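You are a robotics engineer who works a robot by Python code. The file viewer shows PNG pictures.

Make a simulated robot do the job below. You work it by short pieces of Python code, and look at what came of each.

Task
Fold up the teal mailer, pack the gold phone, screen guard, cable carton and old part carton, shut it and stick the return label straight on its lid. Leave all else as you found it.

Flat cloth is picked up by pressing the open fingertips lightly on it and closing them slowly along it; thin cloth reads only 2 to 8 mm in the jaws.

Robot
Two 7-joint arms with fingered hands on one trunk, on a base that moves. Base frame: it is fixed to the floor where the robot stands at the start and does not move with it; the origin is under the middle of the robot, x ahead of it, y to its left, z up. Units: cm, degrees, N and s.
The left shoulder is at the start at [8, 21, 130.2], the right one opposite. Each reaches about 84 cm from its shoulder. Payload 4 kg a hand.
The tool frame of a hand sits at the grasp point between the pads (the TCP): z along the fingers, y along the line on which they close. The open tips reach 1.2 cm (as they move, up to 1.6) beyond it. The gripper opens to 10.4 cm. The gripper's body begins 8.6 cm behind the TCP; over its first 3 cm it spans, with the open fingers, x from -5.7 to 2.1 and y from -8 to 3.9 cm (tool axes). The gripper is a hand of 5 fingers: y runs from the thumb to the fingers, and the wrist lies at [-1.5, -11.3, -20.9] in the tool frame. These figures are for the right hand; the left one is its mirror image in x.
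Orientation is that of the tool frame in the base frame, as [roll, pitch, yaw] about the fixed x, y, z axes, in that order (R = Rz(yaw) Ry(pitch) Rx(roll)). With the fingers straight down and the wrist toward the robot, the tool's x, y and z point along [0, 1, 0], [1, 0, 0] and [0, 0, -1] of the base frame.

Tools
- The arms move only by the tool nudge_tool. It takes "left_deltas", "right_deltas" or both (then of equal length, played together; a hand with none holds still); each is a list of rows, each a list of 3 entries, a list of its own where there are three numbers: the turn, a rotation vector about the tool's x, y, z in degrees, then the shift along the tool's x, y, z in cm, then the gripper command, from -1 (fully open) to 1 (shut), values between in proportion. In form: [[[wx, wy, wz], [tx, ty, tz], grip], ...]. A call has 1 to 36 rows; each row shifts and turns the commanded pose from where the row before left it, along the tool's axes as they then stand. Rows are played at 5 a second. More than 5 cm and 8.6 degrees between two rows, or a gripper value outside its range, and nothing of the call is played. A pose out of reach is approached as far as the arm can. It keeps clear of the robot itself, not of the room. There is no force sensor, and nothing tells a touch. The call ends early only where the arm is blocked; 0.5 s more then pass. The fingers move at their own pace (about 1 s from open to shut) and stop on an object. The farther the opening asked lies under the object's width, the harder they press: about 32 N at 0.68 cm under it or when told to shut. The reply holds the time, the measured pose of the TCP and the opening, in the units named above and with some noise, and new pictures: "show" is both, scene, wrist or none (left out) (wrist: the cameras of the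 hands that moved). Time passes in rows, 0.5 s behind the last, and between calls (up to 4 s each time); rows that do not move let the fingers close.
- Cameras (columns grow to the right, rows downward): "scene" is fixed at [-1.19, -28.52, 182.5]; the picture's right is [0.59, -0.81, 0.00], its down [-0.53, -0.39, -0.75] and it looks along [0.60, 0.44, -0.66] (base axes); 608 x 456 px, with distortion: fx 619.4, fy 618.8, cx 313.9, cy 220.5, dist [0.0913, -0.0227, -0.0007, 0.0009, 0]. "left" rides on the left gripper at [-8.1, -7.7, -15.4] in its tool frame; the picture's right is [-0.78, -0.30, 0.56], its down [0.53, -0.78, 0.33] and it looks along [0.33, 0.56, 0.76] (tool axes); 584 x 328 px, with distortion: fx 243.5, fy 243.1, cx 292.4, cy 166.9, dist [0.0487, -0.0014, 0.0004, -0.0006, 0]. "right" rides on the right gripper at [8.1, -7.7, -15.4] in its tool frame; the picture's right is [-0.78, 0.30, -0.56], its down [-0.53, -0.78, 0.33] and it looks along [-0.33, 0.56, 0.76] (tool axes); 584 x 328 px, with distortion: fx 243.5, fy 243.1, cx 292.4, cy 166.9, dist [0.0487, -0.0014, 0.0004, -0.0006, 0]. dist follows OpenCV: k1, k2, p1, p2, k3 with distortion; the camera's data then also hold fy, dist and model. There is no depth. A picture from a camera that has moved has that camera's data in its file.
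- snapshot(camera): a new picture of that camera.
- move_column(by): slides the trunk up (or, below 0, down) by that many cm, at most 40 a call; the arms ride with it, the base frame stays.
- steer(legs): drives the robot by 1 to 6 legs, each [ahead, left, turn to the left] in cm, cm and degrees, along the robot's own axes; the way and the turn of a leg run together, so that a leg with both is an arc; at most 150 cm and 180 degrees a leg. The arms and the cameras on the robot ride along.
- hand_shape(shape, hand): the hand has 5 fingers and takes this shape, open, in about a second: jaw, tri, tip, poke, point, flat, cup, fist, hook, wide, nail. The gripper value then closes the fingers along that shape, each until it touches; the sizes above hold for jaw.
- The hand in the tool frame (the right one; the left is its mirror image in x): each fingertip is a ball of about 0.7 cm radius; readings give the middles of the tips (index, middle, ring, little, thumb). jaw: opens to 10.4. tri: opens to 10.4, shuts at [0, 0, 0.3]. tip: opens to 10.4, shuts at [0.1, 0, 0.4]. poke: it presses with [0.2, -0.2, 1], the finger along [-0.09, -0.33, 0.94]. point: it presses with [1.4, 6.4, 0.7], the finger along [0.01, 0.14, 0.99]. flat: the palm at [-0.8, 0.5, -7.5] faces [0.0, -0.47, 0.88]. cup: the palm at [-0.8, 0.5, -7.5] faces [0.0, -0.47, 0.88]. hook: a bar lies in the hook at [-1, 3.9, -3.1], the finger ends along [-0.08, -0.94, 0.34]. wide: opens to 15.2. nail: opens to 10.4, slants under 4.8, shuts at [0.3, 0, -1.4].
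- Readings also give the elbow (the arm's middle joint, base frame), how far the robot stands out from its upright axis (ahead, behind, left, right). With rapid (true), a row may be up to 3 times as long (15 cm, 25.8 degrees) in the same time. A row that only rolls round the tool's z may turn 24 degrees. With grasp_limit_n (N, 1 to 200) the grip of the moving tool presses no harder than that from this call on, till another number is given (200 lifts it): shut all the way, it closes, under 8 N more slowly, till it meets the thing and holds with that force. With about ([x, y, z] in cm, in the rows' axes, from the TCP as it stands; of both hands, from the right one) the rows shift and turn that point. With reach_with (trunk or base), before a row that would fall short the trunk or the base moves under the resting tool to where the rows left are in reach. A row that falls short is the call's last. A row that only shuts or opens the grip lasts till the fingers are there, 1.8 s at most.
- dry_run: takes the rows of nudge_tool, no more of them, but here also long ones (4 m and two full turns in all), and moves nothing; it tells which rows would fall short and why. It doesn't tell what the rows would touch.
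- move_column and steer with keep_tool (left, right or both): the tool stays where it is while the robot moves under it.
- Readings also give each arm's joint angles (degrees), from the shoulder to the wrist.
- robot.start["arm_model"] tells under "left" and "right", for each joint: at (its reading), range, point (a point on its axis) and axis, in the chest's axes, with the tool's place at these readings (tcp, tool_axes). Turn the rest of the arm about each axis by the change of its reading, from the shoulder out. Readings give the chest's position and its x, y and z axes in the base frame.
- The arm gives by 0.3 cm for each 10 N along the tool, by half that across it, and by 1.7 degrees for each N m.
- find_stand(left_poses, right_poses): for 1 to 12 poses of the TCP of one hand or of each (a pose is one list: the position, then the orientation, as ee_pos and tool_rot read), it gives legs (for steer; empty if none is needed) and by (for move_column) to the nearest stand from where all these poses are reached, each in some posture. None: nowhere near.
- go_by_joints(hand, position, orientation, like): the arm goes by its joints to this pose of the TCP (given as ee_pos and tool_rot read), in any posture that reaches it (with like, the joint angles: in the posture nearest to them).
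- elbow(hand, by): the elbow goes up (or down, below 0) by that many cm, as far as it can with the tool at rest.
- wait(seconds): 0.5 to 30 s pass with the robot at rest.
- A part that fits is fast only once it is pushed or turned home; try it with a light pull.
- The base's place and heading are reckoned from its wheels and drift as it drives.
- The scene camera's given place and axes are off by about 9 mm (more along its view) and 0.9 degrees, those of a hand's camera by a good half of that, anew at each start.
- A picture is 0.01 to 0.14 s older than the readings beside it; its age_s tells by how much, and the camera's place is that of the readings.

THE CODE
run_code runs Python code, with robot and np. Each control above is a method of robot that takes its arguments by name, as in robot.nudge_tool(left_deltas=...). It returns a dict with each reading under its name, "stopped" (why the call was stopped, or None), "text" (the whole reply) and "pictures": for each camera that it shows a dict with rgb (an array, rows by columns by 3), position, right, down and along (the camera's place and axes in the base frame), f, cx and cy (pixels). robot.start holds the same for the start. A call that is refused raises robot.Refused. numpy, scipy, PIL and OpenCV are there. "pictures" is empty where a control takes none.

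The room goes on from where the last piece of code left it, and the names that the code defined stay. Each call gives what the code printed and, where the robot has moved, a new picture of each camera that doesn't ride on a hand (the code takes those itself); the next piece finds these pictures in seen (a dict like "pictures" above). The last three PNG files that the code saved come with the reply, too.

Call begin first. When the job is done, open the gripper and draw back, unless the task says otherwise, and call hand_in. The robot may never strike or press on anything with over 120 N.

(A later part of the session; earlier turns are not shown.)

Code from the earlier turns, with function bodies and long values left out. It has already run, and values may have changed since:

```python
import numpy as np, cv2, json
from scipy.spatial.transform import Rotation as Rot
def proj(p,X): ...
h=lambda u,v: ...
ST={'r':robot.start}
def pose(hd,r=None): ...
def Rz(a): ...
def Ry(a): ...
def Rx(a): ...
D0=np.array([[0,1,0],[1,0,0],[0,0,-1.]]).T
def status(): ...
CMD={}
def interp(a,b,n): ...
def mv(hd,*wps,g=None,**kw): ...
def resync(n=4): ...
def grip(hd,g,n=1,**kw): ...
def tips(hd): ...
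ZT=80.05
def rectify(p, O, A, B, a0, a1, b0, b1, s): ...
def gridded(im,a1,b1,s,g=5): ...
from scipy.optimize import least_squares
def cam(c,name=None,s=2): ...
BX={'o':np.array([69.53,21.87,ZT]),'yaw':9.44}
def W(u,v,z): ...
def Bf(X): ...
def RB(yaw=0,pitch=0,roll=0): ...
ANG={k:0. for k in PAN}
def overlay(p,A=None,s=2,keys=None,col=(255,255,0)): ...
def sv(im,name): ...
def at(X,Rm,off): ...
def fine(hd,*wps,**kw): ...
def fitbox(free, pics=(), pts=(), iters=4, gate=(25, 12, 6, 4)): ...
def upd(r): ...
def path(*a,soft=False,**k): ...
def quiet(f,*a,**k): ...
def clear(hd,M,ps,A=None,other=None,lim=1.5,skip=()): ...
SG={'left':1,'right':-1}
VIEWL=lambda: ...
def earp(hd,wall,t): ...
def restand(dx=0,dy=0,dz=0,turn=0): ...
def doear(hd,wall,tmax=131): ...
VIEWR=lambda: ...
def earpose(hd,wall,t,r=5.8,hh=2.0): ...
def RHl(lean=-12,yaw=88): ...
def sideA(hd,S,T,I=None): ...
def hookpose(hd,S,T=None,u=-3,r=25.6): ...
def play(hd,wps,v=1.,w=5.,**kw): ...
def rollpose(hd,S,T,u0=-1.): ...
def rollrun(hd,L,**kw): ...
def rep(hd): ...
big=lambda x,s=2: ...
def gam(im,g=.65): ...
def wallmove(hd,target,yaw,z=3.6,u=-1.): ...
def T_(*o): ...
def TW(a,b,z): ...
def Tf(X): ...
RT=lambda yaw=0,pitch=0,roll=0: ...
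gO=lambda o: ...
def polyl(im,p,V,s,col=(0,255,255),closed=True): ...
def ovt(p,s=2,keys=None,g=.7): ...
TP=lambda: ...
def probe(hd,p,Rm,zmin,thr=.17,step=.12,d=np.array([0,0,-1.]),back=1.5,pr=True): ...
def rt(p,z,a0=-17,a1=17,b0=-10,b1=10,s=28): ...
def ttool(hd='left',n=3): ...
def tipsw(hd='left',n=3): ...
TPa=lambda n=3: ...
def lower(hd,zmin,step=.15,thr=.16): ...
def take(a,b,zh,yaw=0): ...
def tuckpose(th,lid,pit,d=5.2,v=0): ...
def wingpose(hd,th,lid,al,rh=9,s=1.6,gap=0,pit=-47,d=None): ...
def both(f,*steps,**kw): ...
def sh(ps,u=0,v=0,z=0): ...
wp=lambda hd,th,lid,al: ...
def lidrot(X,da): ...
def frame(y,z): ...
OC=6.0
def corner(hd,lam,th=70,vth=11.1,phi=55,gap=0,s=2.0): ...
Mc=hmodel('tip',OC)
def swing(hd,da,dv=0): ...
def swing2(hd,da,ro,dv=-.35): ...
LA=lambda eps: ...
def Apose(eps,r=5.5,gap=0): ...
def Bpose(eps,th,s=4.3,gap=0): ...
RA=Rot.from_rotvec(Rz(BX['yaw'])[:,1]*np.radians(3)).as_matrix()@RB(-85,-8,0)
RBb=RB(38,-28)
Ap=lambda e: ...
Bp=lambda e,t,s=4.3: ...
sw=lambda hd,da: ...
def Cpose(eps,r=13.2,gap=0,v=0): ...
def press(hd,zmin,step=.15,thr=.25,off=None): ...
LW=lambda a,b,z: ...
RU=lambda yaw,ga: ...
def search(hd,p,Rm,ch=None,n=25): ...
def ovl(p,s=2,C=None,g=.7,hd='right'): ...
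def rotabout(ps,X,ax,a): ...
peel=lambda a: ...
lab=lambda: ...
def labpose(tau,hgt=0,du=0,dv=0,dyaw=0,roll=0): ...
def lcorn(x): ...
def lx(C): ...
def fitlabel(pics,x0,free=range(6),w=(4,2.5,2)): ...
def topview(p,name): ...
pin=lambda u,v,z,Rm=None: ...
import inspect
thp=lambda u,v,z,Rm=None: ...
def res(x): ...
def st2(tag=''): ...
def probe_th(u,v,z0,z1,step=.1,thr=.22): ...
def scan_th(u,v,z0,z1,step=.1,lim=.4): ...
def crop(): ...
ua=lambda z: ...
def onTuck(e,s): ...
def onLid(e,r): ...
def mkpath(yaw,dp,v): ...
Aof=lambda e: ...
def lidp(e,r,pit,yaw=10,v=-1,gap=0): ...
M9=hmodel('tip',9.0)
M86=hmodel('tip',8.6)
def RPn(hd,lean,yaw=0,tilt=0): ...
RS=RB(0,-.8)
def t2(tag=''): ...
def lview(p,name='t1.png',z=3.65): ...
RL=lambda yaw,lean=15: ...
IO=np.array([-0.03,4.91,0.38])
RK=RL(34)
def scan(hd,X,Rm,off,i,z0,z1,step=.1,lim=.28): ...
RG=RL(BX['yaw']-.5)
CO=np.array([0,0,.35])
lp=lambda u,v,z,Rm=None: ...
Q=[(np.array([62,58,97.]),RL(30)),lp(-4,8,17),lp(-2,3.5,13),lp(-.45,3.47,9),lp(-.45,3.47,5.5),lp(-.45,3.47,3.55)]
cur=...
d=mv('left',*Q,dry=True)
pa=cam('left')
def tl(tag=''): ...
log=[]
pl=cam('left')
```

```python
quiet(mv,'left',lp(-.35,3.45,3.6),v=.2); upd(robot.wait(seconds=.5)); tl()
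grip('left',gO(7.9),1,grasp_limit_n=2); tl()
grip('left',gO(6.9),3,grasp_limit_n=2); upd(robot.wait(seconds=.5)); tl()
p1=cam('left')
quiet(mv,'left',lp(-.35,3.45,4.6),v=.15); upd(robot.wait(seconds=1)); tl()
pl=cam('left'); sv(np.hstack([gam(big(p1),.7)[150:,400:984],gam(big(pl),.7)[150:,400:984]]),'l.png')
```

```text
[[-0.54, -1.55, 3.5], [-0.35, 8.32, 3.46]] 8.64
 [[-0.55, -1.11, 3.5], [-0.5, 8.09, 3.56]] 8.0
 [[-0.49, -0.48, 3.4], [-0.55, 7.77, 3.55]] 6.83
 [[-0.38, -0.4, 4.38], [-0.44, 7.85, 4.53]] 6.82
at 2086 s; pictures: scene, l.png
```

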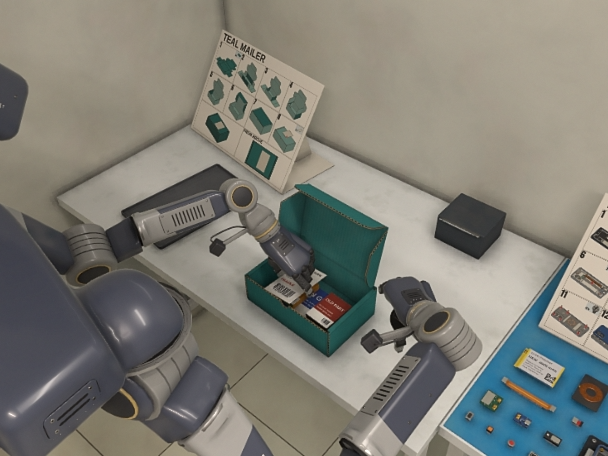

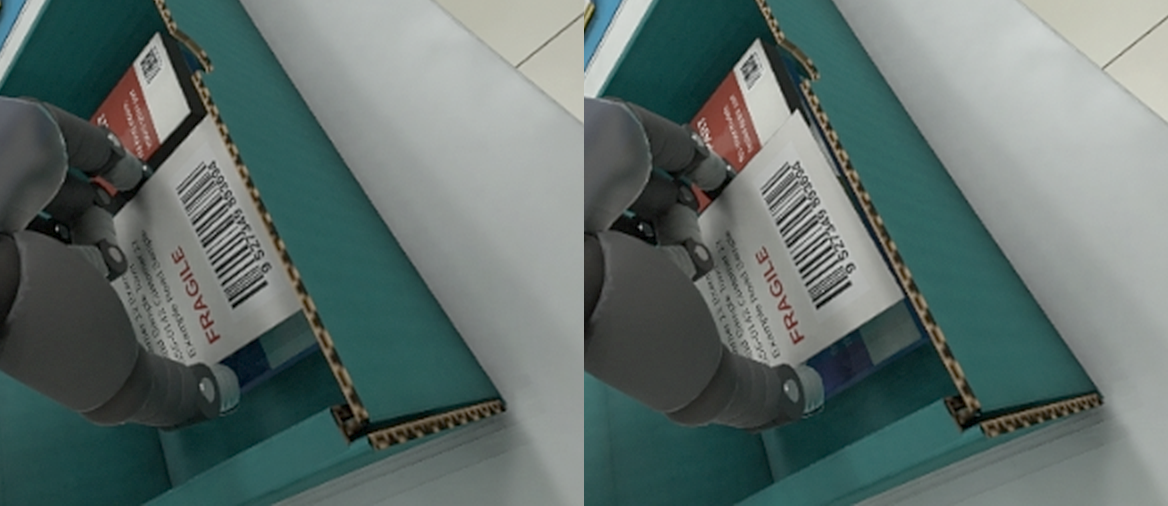

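```python
upd(robot.wait(seconds=2)); tl(); pl=cam('left'); sv(gam(big(pl,4),.7)[350:1312,900:1500+200],'l.png')
q=(W(-1,-19,16),RB(75,-25)); d=mv('right',q,dry=True); print(d[:150]); print(clear('right',M9,q,other=(M86,CMD['left']),lim=3))
if d.startswith('every'): quiet(mv,'right',q,v=1.5,w=4)
pr=cam('right'); sv(gam(big(pr),.7),'r.png'); print(Bf(pr['position']))
```

```text
[[-0.38, -0.4, 4.38], [-0.44, 7.85, 4.53]] 6.71
every row is in reach
right fingertips at the last pose, as now bent (base frame): [[67.6, 8.6, 97.8], [65.8, 1.5, 100.0], [67.0, 0.3, 100.7], [67.9, 
{}
[-11.62 -29.07  26.25]
at 2090 s; pictures: scene, l.png, r.png
```

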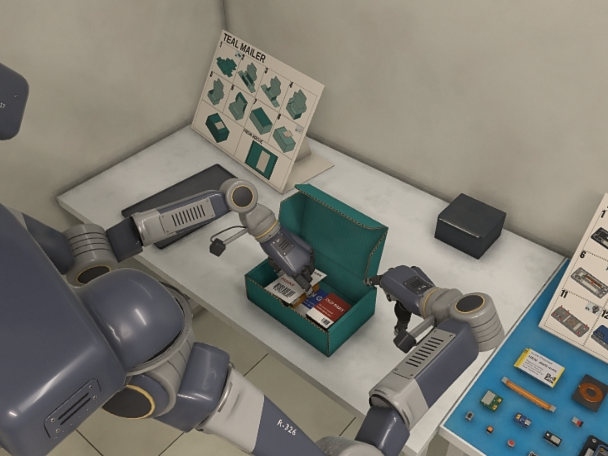

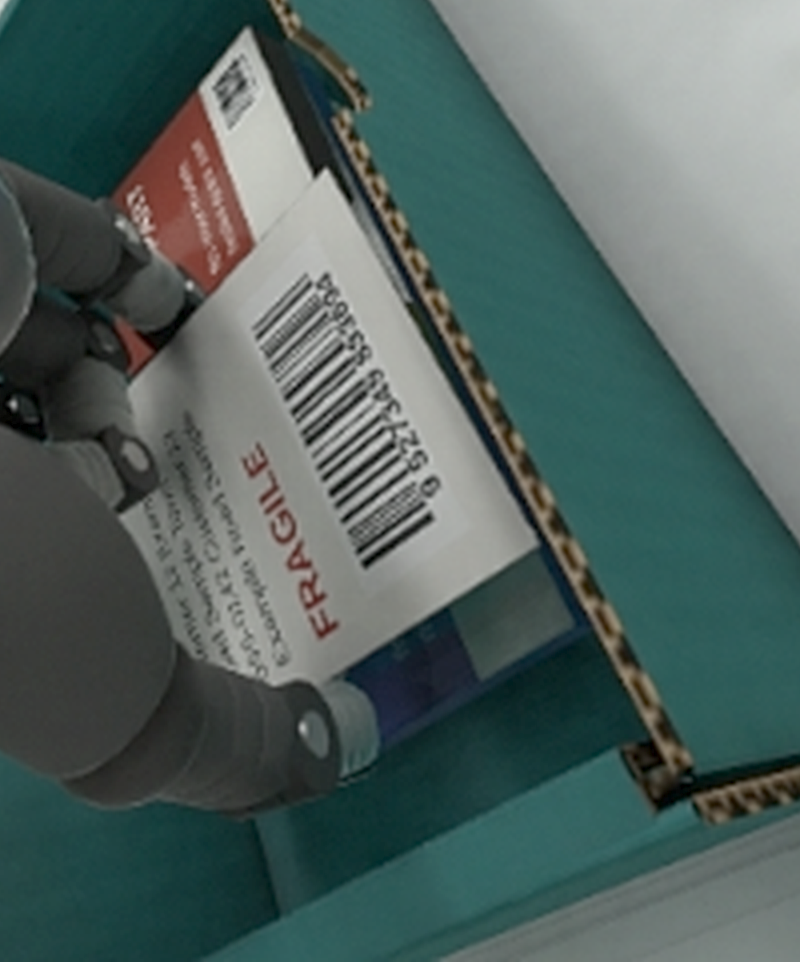

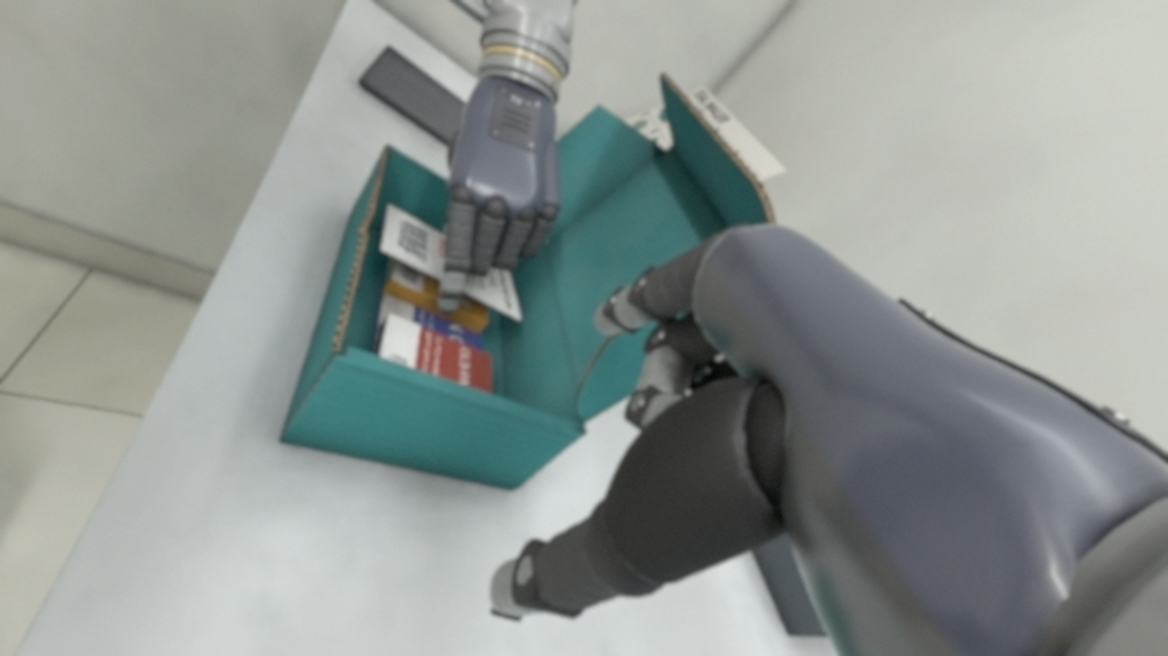

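```python
LW,LL=7.6,11.45
LP={'nr':(-LL/2,-LW/2),'nl':(-LL/2,LW/2),'fr':(LL/2,-LW/2),'fl':(LL/2,LW/2),'btr':(-2.47,-2.5),'btl':(-2.47,2.58),'bbl':(-4.25,2.58),'bbr':(-4.25,-2.5)}
def labfit(obs,x0,free=range(6),pr_=True):
    # x: centre (u,v,z in box frame), roll about long axis, pitch, yaw
    x0=np.array(x0,float); free=list(free)
    def X(x,k): return W(*(x[:3]+Rz(x[5])@Ry(x[4])@Rx(x[3])@np.array([*LP[k],0])))
    def res(y):
        x=x0.copy(); x[free]=y; return np.concatenate([proj(p,X(x,k))[0]-np.array(px) for p,k,px in obs])
    s=least_squares(res,x0[free]); x=x0.copy(); x[free]=s.x
    if pr_: print(np.round(x,2),np.round(s.fun,1))
    return x
c4=lambda x,y,ox=900,oy=350:((x+ox+.5)/4-.5,(y+oy+.5)/4-.5)
o1=[(pl,'nr',c4(328,168)),(pl,'nl',c4(537,546)),(pl,'btr',c4(252,323)),(pl,'btl',c4(365,568)),(pl,'bbl',c4(435,517)),(pl,'bbr',c4(307,276))]
o2=[(pr,'nr',h(380,251)),(pr,'fr',h(522,320)),(pr,'nl',h(388,205))]
x=labfit(o1,[-.4,3.5,5.5,0,0,0]); x=labfit(o1+o2,[-.4,3.5,5.5,0,0,0]); tl()
```

```text
[-0.28  3.26  4.92 -9.81  1.94 -2.76] [-0.1  0.1  0.4  0.2  0.2  1.  -0.2 -0.7 -0.3  0.3  0.1 -0.8]
[-0.5   3.58  5.37 -7.35  0.83 -0.97] [-0.2 -0.6  1.1 -0.1 -0.6  1.5 -1.1  0.7 -0.6  0.6 -0.3 -1.1 -1.1  0.6 -0.8  0.7 -1.2  0.5]
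 [[-0.37, -0.4, 4.38], [-0.43, 7.85, 4.53]] 6.71
at 2090 s; pictures: none, as the robot has not moved
```

```python
PK=np.array([64.45,62.4]); kp=lambda z,Rm=None: at([*PK,ZT+z],RK if Rm is None else Rm,CO)
q=(W(-3,-24,18),RB(55,-20)); 
if mv('right',q,dry=True).startswith('every'): quiet(mv,'right',q,v=1.5,w=4)
Q=[lp(-.2,3.45,9.5),lp(-2,3.5,12),lp(-4.5,8,13),lp(-5,22,12),kp(8),kp(3),kp(.8)]
cur=CMD['left']
for q in Q[:4]: print([clear('left',M86,x,lim=1.0) for x in interp(cur,q,3)]); cur=q
d=mv('left',*Q,dry=True); print(d[:200]); assert d.startswith('every')
quiet(mv,'left',Q[0],v=.5); tl(); p1=cam('left')
quiet(mv,'left',*Q[1:5],v=1,w=3); quiet(fine,'left',Q[5],v=.7); pl=cam('left'); print(ST['r']['left_opening'],np.round(tips('left')[[0,4]],2))
sv(np.hstack([gam(big(p1),.7)[150:,400:984],gam(big(pl),.7)[150:,400:984]]),'l.png')
```

```text
[{'TL': (0.9, (0, -6, -2)), 'IL': (0.9, (0, -6, -2))}, {}, {}]
[{}, {}, {}]
[{}, {}, {}]
[{}, {}, {}]
every row is in reach
left fingertips at the last pose, as now bent (base frame): [[66.3, 59.2, 80.7], [63.5, 62.4, 86.0], [64.4, 63.5, 87.1], [65.1, 64.0, 88.1], [61.6, 66.1, 80.8]]
 [[-0.37, -0.5, 9.41], [-0.43, 7.75, 9.56]] 6.71
6.71 [[66.54 59.24 83.05]
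 [61.82 66.01 83.18]]
at 2107 s; pictures: scene, l.png
```

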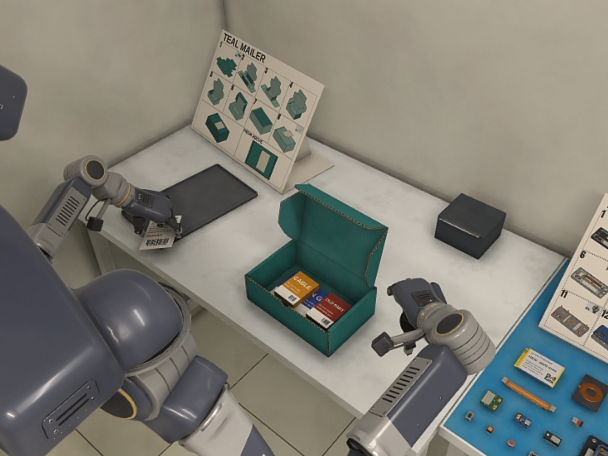

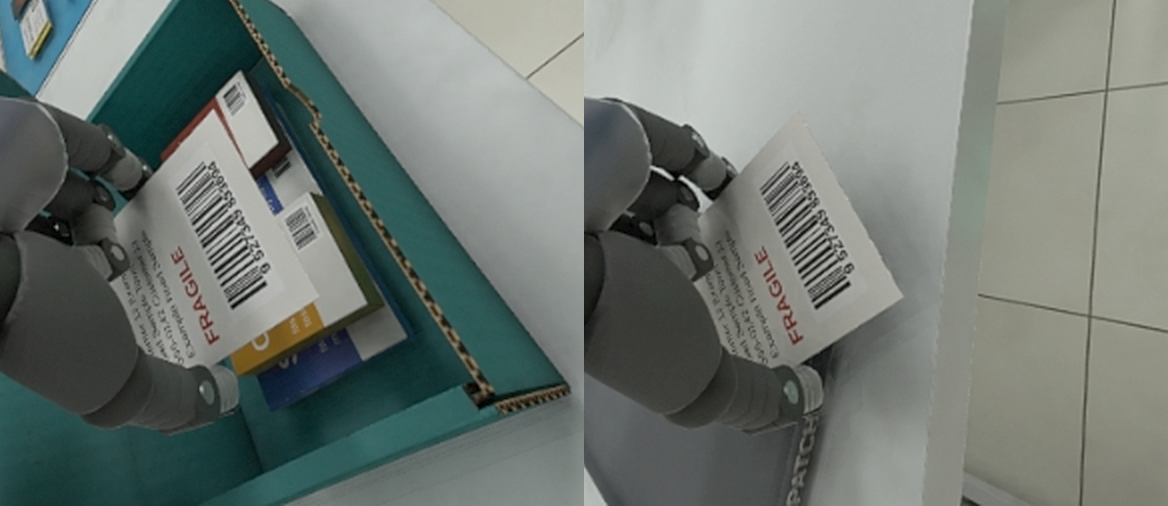

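```python
quiet(mv,'left',kp(1.5),v=.3); quiet(mv,'left',kp(.88),v=.12); upd(robot.wait(seconds=.5)); print(np.round(tips('left')[[0,4]],2)); ims=[gam(big(cam('left')),.7)[200:620,450:934]]
for o in (7.25,7.6,7.95,8.3,8.7):
    grip('left',gO(o),1); print(o,ST['r']['left_opening']); ims.append(gam(big(cam('left')),.7)[200:620,450:934])
sv(np.vstack([np.hstack(ims[:3]),np.hstack(ims[3:])]),'l.png')
```

```text
[[66.59 59.18 81.04]
 [61.87 65.95 81.17]]
7.25 7.37
7.6 7.51
7.95 7.83
8.3 8.21
8.7 8.61
at 2113 s; pictures: scene, l.png
```

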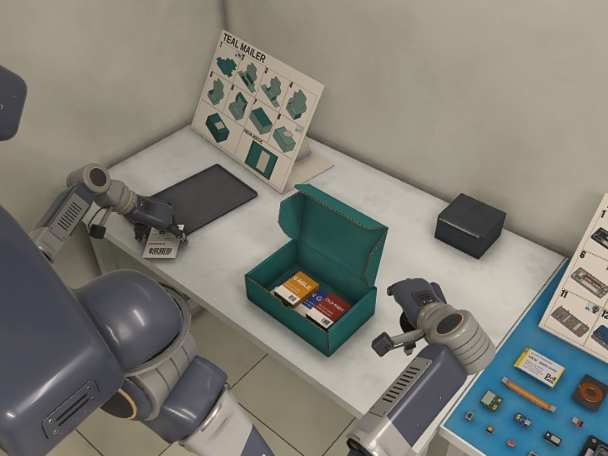

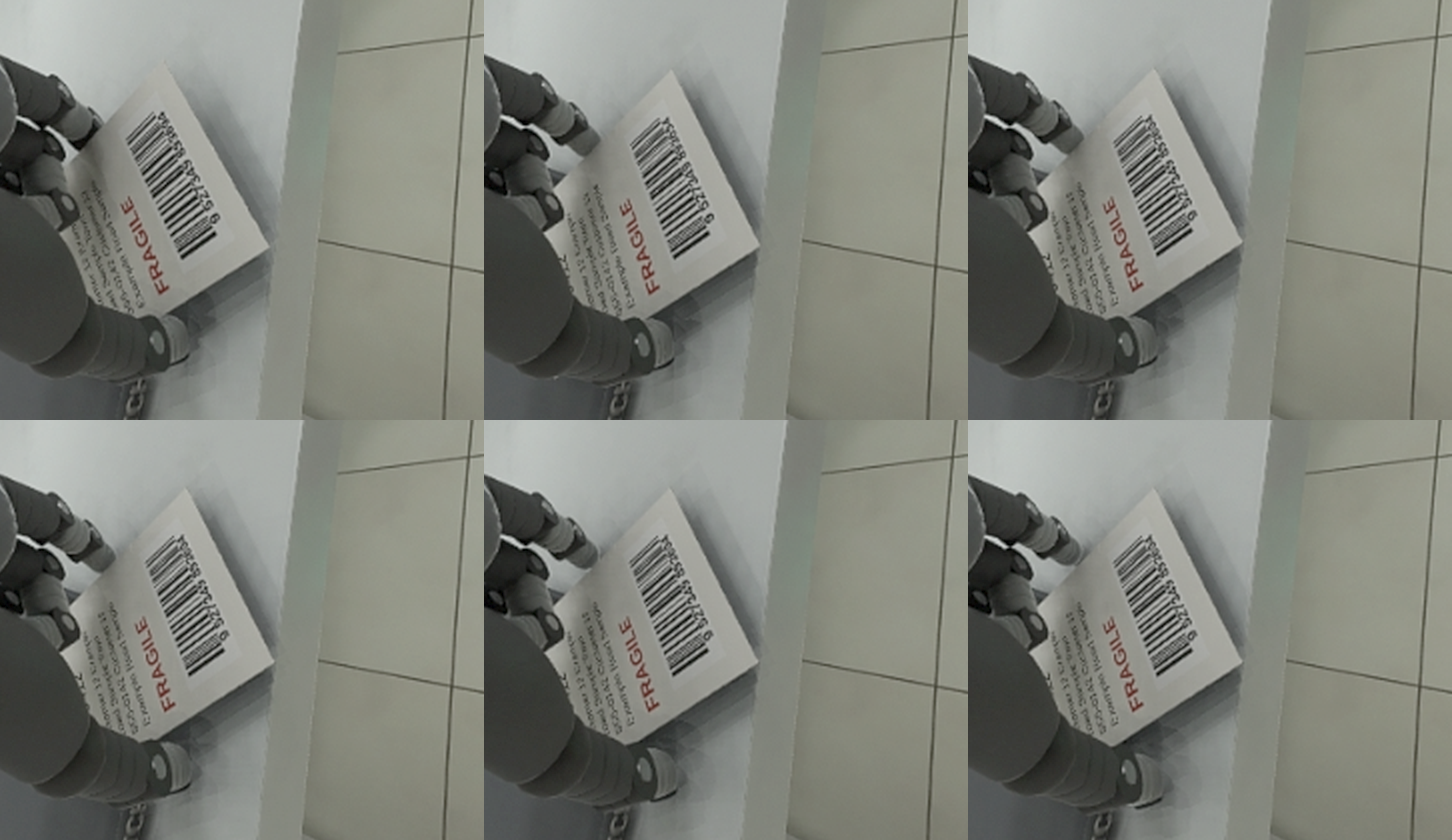

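```python
quiet(mv,'left',kp(3),v=.3); quiet(mv,'left',kp(12),v=1.2); pk=cam('left')
sv(gridded(gam(rectify(pk,np.array([*PK,ZT+.7]),Rz(34)[:,0],Rz(34)[:,1],-9,9,-8,8,45),.7),9,8,45,1),'t2.png')
Q=[(W(-5,-8,20),RB(20,-12)),(W(-3,-5,16),RB(0,-5)),(W(-.3,-5.7,11),RS),(W(-.3,-5.7,5.5),RS),(W(-.3,-5.7,3.3),RS),(W(-.3,-3.9,3.3),RS)]
cur=CMD['right']
for q in Q[:3]: print([clear('right',M9,x,lim=.8) for x in interp(cur,q,4)]); cur=q
d=mv('right',*Q,dry=True); print(d[:100]); assert d.startswith('every')
quiet(mv,'right',*Q[:3],v=1.8,w=6); print(ST['r']['right_joint angles']); quiet(fine,'right',Q[3],v=1); t2(); pr=cam('right'); lview(pr,z=3.3)
```

```text
[{}, {}, {}, {}]
[{}, {}, {}, {}]
[{}, {}, {}, {}]
every row is in reach
right fingertips at the last pose, as now bent (base frame): [[73.5, 18.2, 82.
[38.2, 46.3, -72.6, 93.0, 16.1, -78.1, 48.5]
 [[5.19, -5.67, 5.14], [-5.57, -5.65, 5.0]] 9.39
at 2124 s; pictures: scene, t2.png, t1.png
```

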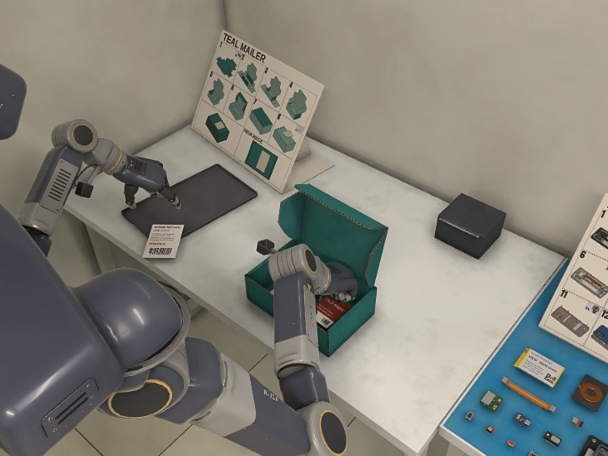

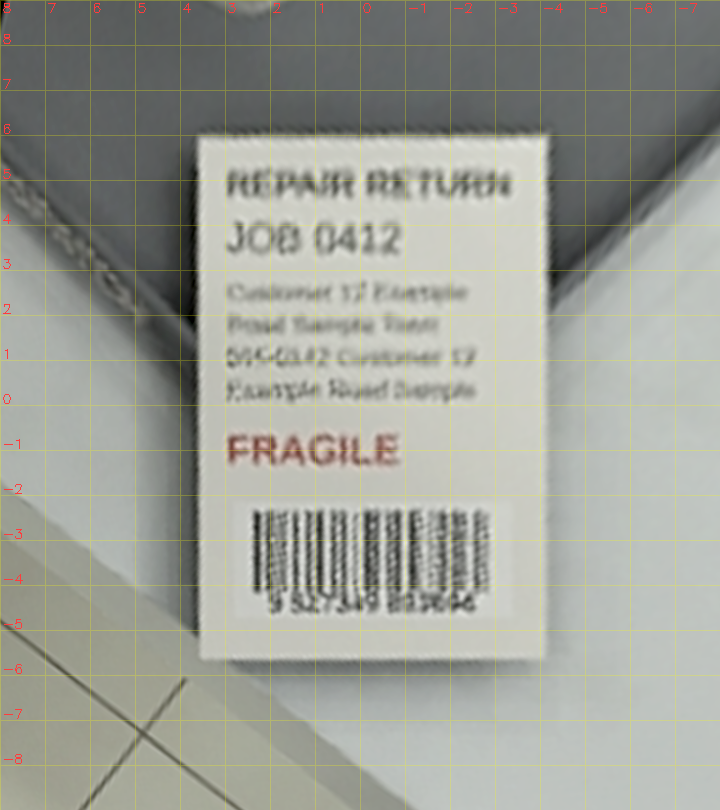

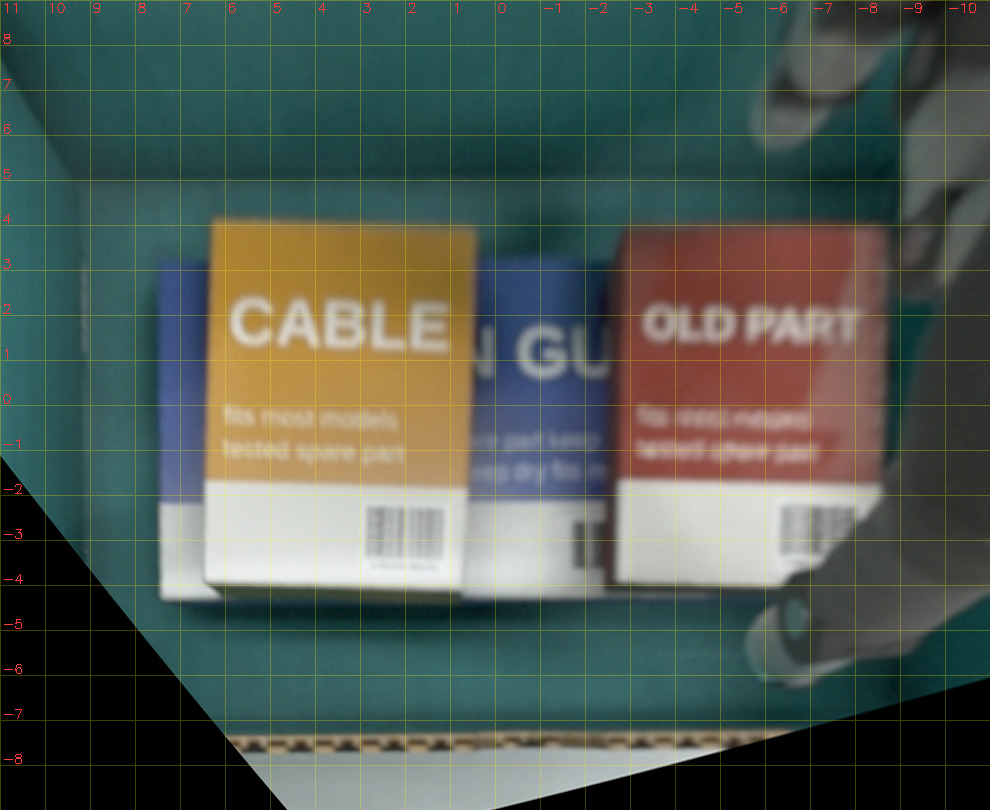

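```python
quiet(mv,'right',(W(-.2,-5.7,3.3),RS),v=.5); t2()
grip('right',gO(7.4),3,grasp_limit_n=4); upd(robot.wait(seconds=.5)); t2()
quiet(mv,'right',(W(-.15,-3.8,3.3),RS),v=.2); t2()
grip('right',gO(9.3),3); upd(robot.wait(seconds=.5)); t2()
quiet(mv,'right',(W(-.25,-3.8,9),RS),v=.6); pr=cam('right'); lview(pr,z=3.3)
quiet(mv,'right',(W(-1,-3.8,12),RS),(W(-4,-5,17),RB(0,-8)),v=1.2)
print([n for n in ('swing2','OC','RA','RBb','frame') if n in globals()], OC)
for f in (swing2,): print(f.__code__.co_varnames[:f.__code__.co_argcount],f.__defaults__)
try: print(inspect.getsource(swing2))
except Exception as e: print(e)
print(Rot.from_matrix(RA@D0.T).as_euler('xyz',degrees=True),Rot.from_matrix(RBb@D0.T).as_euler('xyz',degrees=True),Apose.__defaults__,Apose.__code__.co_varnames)
```

```text
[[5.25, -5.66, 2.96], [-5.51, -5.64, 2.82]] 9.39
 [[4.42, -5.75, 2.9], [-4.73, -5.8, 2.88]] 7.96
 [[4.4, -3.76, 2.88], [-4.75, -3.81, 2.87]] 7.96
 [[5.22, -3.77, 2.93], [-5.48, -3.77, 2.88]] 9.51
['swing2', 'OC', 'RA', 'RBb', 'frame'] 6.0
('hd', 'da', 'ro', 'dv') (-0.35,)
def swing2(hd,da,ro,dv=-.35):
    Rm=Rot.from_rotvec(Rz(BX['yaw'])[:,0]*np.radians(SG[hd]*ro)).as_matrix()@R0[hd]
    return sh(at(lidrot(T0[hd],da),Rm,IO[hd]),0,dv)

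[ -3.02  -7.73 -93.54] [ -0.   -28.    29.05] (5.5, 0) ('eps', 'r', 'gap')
at 2136 s; pictures: scene, t1.png
```

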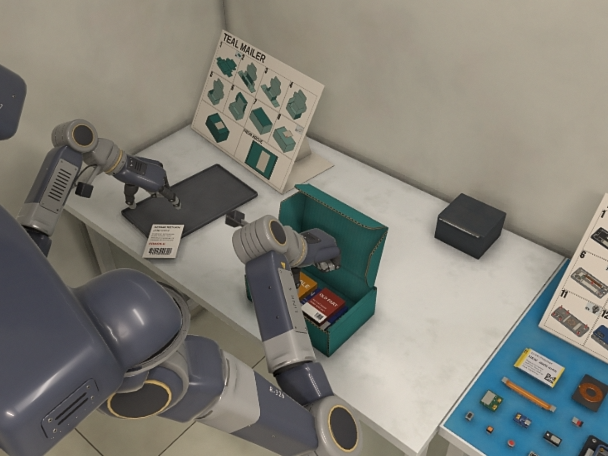

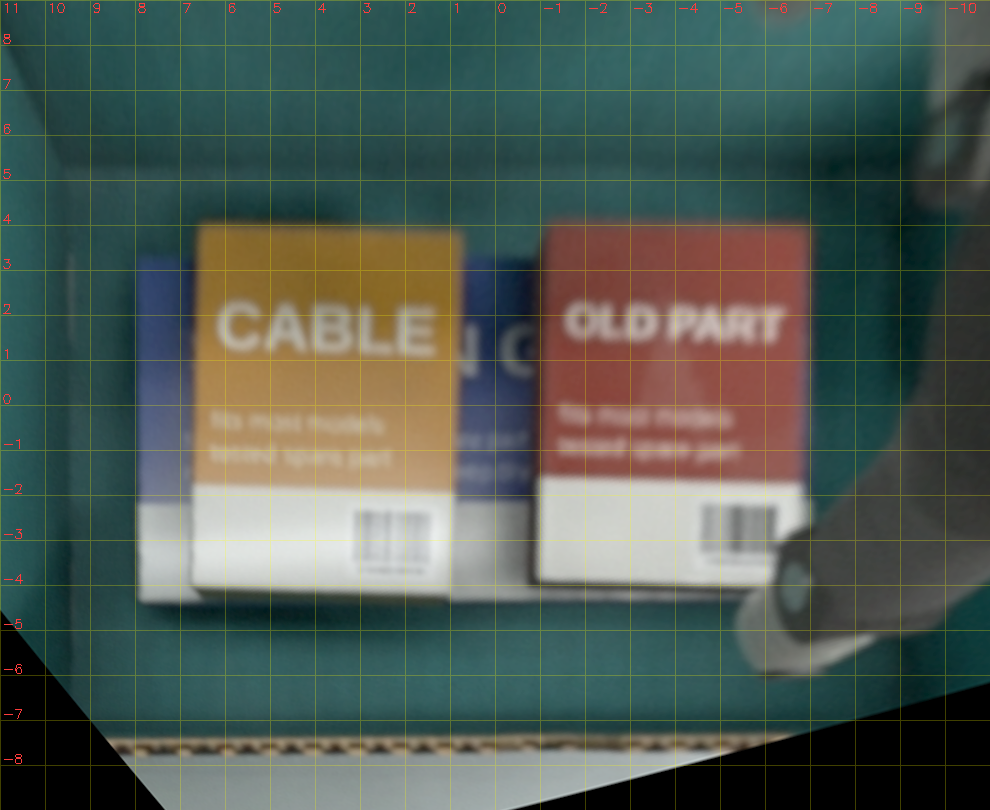

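```python
import linecache,re
ks=sorted([k for k in linecache.cache if re.fullmatch(r'code\d+',str(k))],key=lambda k:int(k[4:]))
src={k:''.join(linecache.getlines(k)) for k in ks}
hit=[k for k in ks if ('corner' in src[k] or 'swing2' in src[k] or 'Bpose' in src[k] or 'Cpose' in src[k]) and int(k[4:])<200]
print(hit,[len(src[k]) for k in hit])
i=[k for k in hit if 'def corner' in src[k]][-1]
out=''
for k in hit[hit.index(i):]: out+='#### '+k+'\n'+src[k]+'\n'
open('hist.txt','w').write(out); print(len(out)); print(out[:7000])
```

```text
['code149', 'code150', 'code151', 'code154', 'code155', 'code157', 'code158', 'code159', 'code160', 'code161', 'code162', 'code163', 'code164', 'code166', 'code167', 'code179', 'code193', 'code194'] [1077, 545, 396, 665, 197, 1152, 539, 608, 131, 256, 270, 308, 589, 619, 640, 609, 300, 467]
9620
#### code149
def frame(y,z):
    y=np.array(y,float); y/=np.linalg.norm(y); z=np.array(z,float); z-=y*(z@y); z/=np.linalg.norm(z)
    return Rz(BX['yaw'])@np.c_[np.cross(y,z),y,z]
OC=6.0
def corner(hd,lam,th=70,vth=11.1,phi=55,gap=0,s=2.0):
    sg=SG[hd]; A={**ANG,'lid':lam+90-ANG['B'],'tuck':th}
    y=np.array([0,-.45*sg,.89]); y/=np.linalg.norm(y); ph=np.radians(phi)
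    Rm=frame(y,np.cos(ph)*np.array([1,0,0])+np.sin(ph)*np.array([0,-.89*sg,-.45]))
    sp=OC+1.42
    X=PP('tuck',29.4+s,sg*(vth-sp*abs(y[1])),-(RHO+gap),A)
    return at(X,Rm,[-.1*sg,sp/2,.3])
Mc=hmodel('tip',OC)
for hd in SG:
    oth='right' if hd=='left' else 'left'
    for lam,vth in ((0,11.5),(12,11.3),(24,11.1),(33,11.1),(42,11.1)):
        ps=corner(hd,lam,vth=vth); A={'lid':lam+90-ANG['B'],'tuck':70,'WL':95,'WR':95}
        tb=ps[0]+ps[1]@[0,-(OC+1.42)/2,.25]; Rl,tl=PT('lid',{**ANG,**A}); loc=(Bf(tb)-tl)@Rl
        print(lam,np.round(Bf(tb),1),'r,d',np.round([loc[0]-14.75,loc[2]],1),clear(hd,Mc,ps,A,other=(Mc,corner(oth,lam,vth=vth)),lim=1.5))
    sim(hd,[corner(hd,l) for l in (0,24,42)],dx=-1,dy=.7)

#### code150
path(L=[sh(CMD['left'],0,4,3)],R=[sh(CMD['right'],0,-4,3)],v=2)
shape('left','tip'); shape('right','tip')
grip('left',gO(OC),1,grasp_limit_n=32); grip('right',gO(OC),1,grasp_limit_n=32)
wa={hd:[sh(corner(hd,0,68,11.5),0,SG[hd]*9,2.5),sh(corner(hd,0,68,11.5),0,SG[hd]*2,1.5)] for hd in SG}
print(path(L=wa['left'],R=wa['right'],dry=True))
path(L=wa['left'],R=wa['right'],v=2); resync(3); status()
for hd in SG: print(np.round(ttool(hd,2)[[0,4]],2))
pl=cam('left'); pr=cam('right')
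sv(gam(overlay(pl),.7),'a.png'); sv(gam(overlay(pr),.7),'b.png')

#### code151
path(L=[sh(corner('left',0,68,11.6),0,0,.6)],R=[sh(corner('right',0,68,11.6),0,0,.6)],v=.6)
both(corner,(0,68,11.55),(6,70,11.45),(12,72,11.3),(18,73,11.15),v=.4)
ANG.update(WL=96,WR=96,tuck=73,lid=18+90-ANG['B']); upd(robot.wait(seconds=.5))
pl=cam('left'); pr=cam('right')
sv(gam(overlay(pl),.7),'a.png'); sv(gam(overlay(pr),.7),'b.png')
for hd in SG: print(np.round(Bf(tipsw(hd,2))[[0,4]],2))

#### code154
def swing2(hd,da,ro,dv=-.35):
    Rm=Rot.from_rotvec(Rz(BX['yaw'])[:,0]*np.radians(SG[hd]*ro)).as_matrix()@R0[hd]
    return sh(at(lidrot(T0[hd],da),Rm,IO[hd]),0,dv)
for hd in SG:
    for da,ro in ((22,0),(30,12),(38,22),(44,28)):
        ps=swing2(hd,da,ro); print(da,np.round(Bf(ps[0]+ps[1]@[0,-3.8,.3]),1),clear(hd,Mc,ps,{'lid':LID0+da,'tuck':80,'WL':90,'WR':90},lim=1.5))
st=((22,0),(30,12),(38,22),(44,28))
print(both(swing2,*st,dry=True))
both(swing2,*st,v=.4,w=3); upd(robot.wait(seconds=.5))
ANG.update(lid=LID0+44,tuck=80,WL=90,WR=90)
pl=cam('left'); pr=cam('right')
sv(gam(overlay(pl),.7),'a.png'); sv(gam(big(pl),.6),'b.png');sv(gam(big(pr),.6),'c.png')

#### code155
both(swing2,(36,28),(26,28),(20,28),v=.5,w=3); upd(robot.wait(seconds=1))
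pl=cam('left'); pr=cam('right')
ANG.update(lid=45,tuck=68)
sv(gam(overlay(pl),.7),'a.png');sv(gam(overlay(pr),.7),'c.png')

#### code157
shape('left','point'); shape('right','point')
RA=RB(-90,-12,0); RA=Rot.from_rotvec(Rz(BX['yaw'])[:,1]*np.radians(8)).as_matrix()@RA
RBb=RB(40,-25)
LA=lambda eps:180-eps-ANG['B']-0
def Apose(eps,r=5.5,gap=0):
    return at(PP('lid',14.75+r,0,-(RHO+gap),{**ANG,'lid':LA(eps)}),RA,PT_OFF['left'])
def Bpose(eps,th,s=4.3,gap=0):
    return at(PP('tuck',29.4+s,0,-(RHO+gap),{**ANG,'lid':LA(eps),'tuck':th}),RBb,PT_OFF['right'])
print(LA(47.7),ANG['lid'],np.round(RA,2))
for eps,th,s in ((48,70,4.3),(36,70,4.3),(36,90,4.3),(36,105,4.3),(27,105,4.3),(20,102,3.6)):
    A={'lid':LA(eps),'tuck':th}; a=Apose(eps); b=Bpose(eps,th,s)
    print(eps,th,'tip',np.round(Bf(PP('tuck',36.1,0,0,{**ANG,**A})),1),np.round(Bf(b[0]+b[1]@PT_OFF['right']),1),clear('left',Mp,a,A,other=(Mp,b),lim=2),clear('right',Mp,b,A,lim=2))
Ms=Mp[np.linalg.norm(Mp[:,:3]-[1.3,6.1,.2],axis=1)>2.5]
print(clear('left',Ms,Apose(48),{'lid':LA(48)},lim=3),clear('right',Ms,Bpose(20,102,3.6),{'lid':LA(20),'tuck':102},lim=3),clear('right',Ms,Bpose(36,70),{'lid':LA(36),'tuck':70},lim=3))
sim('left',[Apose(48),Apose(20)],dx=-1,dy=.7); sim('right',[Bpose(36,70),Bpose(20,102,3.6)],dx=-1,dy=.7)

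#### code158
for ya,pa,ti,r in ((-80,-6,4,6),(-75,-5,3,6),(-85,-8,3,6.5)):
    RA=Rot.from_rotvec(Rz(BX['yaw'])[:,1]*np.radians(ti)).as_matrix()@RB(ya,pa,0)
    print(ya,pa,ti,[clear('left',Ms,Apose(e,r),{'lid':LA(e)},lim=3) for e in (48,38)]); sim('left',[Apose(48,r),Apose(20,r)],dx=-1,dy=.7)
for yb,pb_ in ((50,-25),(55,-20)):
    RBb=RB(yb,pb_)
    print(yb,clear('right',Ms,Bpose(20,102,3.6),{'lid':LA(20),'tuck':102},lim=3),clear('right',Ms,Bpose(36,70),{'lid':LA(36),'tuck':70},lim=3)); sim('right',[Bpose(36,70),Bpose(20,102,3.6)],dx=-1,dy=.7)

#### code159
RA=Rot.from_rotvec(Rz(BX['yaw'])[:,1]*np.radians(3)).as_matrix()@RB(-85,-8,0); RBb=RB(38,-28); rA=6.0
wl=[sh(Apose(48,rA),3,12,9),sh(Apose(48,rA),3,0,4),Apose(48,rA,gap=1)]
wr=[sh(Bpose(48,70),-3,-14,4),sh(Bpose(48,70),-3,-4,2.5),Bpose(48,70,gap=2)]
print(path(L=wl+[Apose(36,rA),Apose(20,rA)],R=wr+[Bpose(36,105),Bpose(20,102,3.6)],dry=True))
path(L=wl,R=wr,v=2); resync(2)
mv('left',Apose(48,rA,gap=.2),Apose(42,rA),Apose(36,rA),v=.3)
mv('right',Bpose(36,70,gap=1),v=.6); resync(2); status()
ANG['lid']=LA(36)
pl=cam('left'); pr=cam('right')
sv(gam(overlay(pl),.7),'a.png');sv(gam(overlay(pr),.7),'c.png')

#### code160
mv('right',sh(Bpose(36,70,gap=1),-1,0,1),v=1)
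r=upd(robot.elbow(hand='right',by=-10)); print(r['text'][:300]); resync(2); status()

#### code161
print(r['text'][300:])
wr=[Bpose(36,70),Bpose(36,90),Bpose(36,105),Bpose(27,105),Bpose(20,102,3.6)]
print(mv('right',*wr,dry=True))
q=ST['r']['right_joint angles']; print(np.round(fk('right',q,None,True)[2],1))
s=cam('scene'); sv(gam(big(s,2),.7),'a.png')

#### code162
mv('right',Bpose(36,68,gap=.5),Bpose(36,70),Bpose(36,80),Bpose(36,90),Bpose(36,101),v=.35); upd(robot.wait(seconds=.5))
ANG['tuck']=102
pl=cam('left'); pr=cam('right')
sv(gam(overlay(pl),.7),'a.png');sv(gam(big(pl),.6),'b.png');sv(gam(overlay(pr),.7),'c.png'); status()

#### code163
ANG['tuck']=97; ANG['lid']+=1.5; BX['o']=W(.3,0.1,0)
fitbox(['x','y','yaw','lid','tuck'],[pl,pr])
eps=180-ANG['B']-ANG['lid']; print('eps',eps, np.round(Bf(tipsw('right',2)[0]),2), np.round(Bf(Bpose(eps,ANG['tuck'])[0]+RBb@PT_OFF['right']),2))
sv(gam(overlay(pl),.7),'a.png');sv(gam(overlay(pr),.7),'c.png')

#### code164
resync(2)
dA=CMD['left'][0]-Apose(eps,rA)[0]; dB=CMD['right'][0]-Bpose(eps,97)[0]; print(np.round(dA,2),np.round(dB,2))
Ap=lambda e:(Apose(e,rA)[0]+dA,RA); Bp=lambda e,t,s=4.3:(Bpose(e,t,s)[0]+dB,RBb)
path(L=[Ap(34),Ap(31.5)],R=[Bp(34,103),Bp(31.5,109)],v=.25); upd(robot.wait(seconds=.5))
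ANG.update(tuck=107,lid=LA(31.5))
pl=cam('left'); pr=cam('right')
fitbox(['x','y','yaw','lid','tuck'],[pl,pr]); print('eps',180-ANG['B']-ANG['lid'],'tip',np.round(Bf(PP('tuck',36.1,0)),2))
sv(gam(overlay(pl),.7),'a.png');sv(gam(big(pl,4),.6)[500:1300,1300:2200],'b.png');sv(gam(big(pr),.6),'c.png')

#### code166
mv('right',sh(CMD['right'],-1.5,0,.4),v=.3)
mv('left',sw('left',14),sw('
at 2136 s; pictures: none, as the robot has not moved
```

```python
pl=None
wa={hd:[sh(corner(hd,-13,74,11.7),0,SG[hd]*9,2.5),sh(corner(hd,-13,74,11.7),0,SG[hd]*2,1.5)] for hd in SG}
ST_=[(-13,74,11.7),(-6,76,11.6),(0,77,11.55),(6,77,11.45),(12,77,11.3),(18,77,11.15)]
preR=[(W(-8,-12,24),RB(25,-20)),(W(-4,-24,27),RB(50,-25))]; preL=[(W(-3,36,20),RL(10,15)),(W(-2,28,27),RB(-55,-25))]
cur=CMD['right']
for q in preR+wa['right']: print([clear('right',Mc,x,lim=1) for x in interp(cur,q,4)]); cur=q
cur=CMD['left']
for q in preL+wa['left']: print([clear('left',Mc,x,lim=1) for x in interp(cur,q,4)]); cur=q
for hd,pre in (('left',preL),('right',preR)):
    print(hd,mv(hd,*pre,*wa[hd],*[corner(hd,*a) for a in ST_],dry=True)[:330])
    print([clear(hd,Mc,corner(hd,*a),{'lid':a[0]+3,'tuck':a[1]},lim=.6) for a in ST_[:2]])
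```

```text
[{}, {}, {}, {}]
[{}, {}, {}, {}]
[{}, {}, {}, {}]
[{}, {}, {}, {}]
[{}, {}, {}, {}]
[{}, {}, {}, {}]
[{}, {}, {}, {}]
[{}, {}, {}, {}]
left every row is in reach
left fingertips at the last pose, as now bent (base frame): [[71.1, 29.8, 103.7], [69.6, 36.7, 100.9], [70.6, 38.1, 101.3], [71.3, 39.1, 101.7], [71.5, 34.4, 94.5]]
[{'lid': (0.5, (0, -4, 0)), 'tuck': (0.0, (0, 4, 0)), 'WL': (0.4, (0, -4, 0))}, {'tuck': (0.0, (0, 4, 0)), 'WL': (0.2, (0, -4, 0))}]
right every row is in reach
right fingertips at the last pose, as now bent (base frame): [[69.4, 15.7, 103.5], [66.5, 9.2, 100.6], [67.2, 7.6, 101.0], [67.5, 6.4, 101.5], [68.8, 10.8, 94.0]]
[{'lid': (0.5, (0, -4, 0)), 'tuck': (0.0, (0, 4, 0)), 'WR': (0.4, (0, -4, 0))}, {'tuck': (0.0, (0, 4, 0)), 'WR': (0.2, (0, -4, 0))}]
at 2136 s; pictures: scene
```

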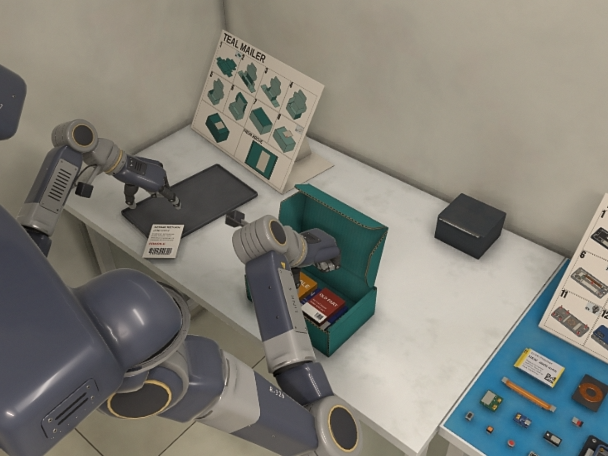

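```python
quiet(path,L=preL,R=preR,v=2,w=6)
grip('left',gO(OC),1,grasp_limit_n=32); grip('right',gO(OC),1,grasp_limit_n=32)
d=path(L=wa['left'],R=wa['right'],dry=True); print(d[:100]); assert d.startswith('every')
quiet(path,L=wa['left'],R=wa['right'],v=1.5,w=5); resync(3); status()
for hd in SG: print(np.round(ttool(hd,2)[[0,4]],2), np.round(Bf(tipsw(hd,2))[[0,4]],2))
pl=cam('left'); pr=cam('right')
sv(gam(overlay(pl),.7),'a.png'); sv(gam(overlay(pr),.7),'b.png')
print(both(corner,*ST_,dry=True)[:200])
```

```text
every row is in reach
left fingertips at the last pose, as now bent (base frame): [[79.9, 32.0, 105.
left [79.71, 34.0, 102.11] [112.4, -14.9, 25.7] tip open 5.94 q [-1.3, 50.8, 14.6, 30.8, 95.6, -78.2, -119.4] elb [39.4, 52.43, 104.1]
right [77.02, 9.43, 101.83] [112.5, 14.9, 141.7] tip open 5.82 q [41.0, 46.3, -37.7, 42.6, 133.9, -74.2, -118.2] elb [32.87, -3.01, 102.61]
base [9.64, 32.07, 0.5] chest [12.5, 32.17, 124.75] t 2148.0
[[ 0.06  3.76  0.43]
 [ 0.05 -3.81  0.3 ]] [[ 9.72 10.4  25.28]
 [ 9.61 13.89 18.56]]
[[ 0.01  3.61  0.35]
 [ 0.   -3.76  0.31]] [[  9.76 -10.46  24.86]
 [  9.75 -13.82  18.3 ]]
every row is in reach
left fingertips at the last pose, as now bent (base frame): [[71.1, 30.4, 102.3], [69.6, 36.7, 100.8], [70.6, 38.1, 101.2], [71.4, 39.1, 101.6], [71.4, 33.9, 95.6]]
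right fingert
at 2152 s; pictures: scene, a.png, b.png
```

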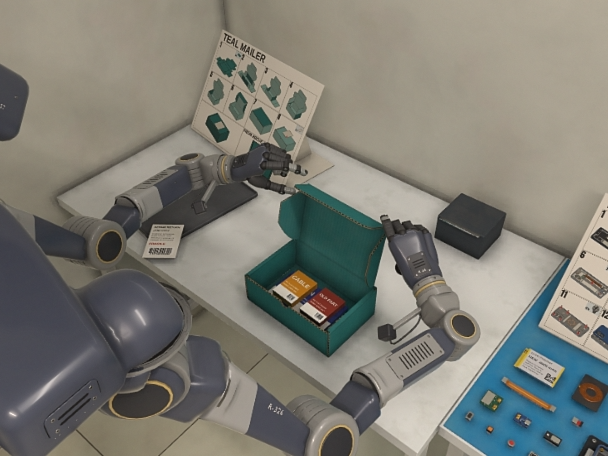

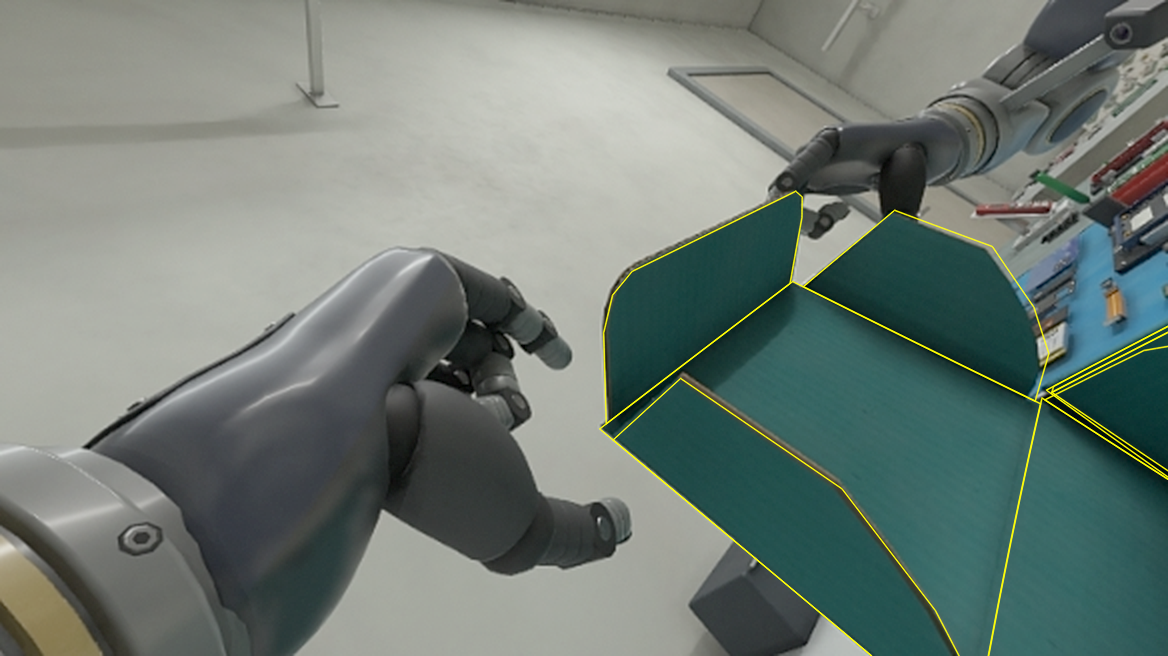

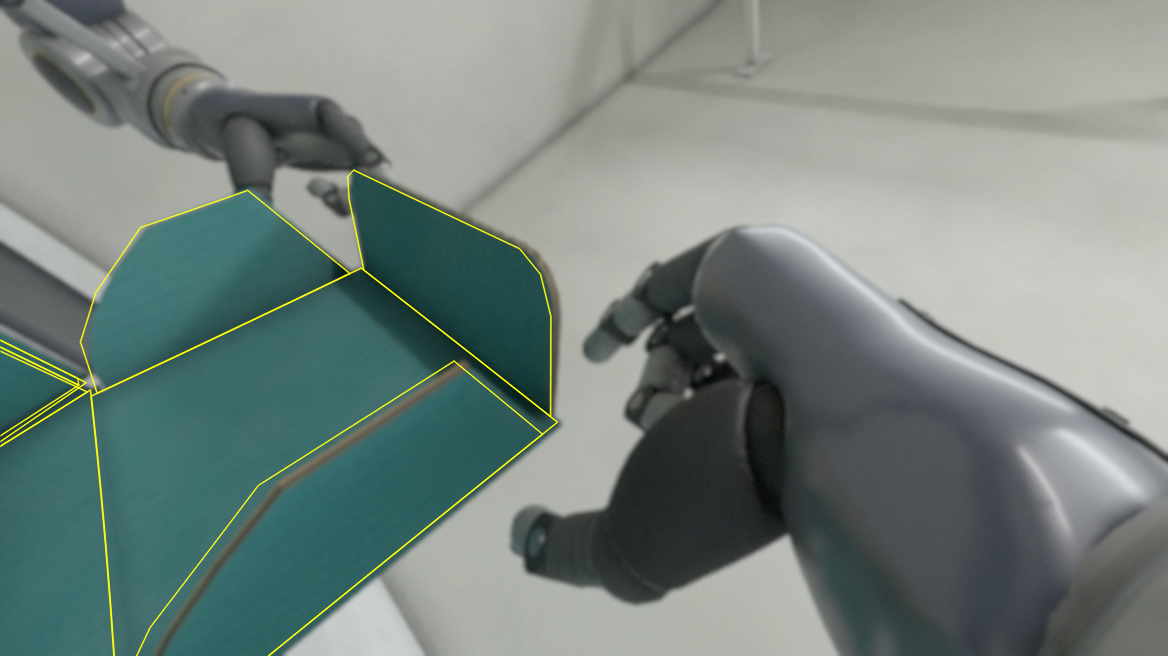

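```python
quiet(path,L=[sh(corner('left',-13,74,11.75),0,0,.6)],R=[sh(corner('right',-13,74,11.75),0,0,.6)],v=.6)
quiet(both,corner,*ST_[:3],v=.35); upd(robot.wait(seconds=.5))
ANG.update(WL=84,WR=84,tuck=82,lid=0+90-ANG['B'])
pl=cam('left'); pr=cam('right')
fitbox(['x','y','yaw','WL','WR','lid','tuck'],[pl,pr])
sv(gam(overlay(pl),.7),'a.png'); sv(gam(overlay(pr),.7),'b.png')
for hd in SG: print(np.round(Bf(tipsw(hd,2))[[0,4]],2),ST['r'][hd+'_opening'])
```

```text
{'x': 69.1, 'y': 22.6, 'yaw': -6.39, 'WL': 65.58, 'WR': 81.26, 'lid': 7.05, 'tuck': 71.23} n [72, 103] med 0.38 pts []
[[ 6.03  8.25 23.59]
 [ 5.96 11.78 16.9 ]] 5.94
[[  6.07  -8.03  23.4 ]
 [  6.05 -11.36  16.77]] 5.95
at 2160 s; pictures: scene, a.png, b.png
```

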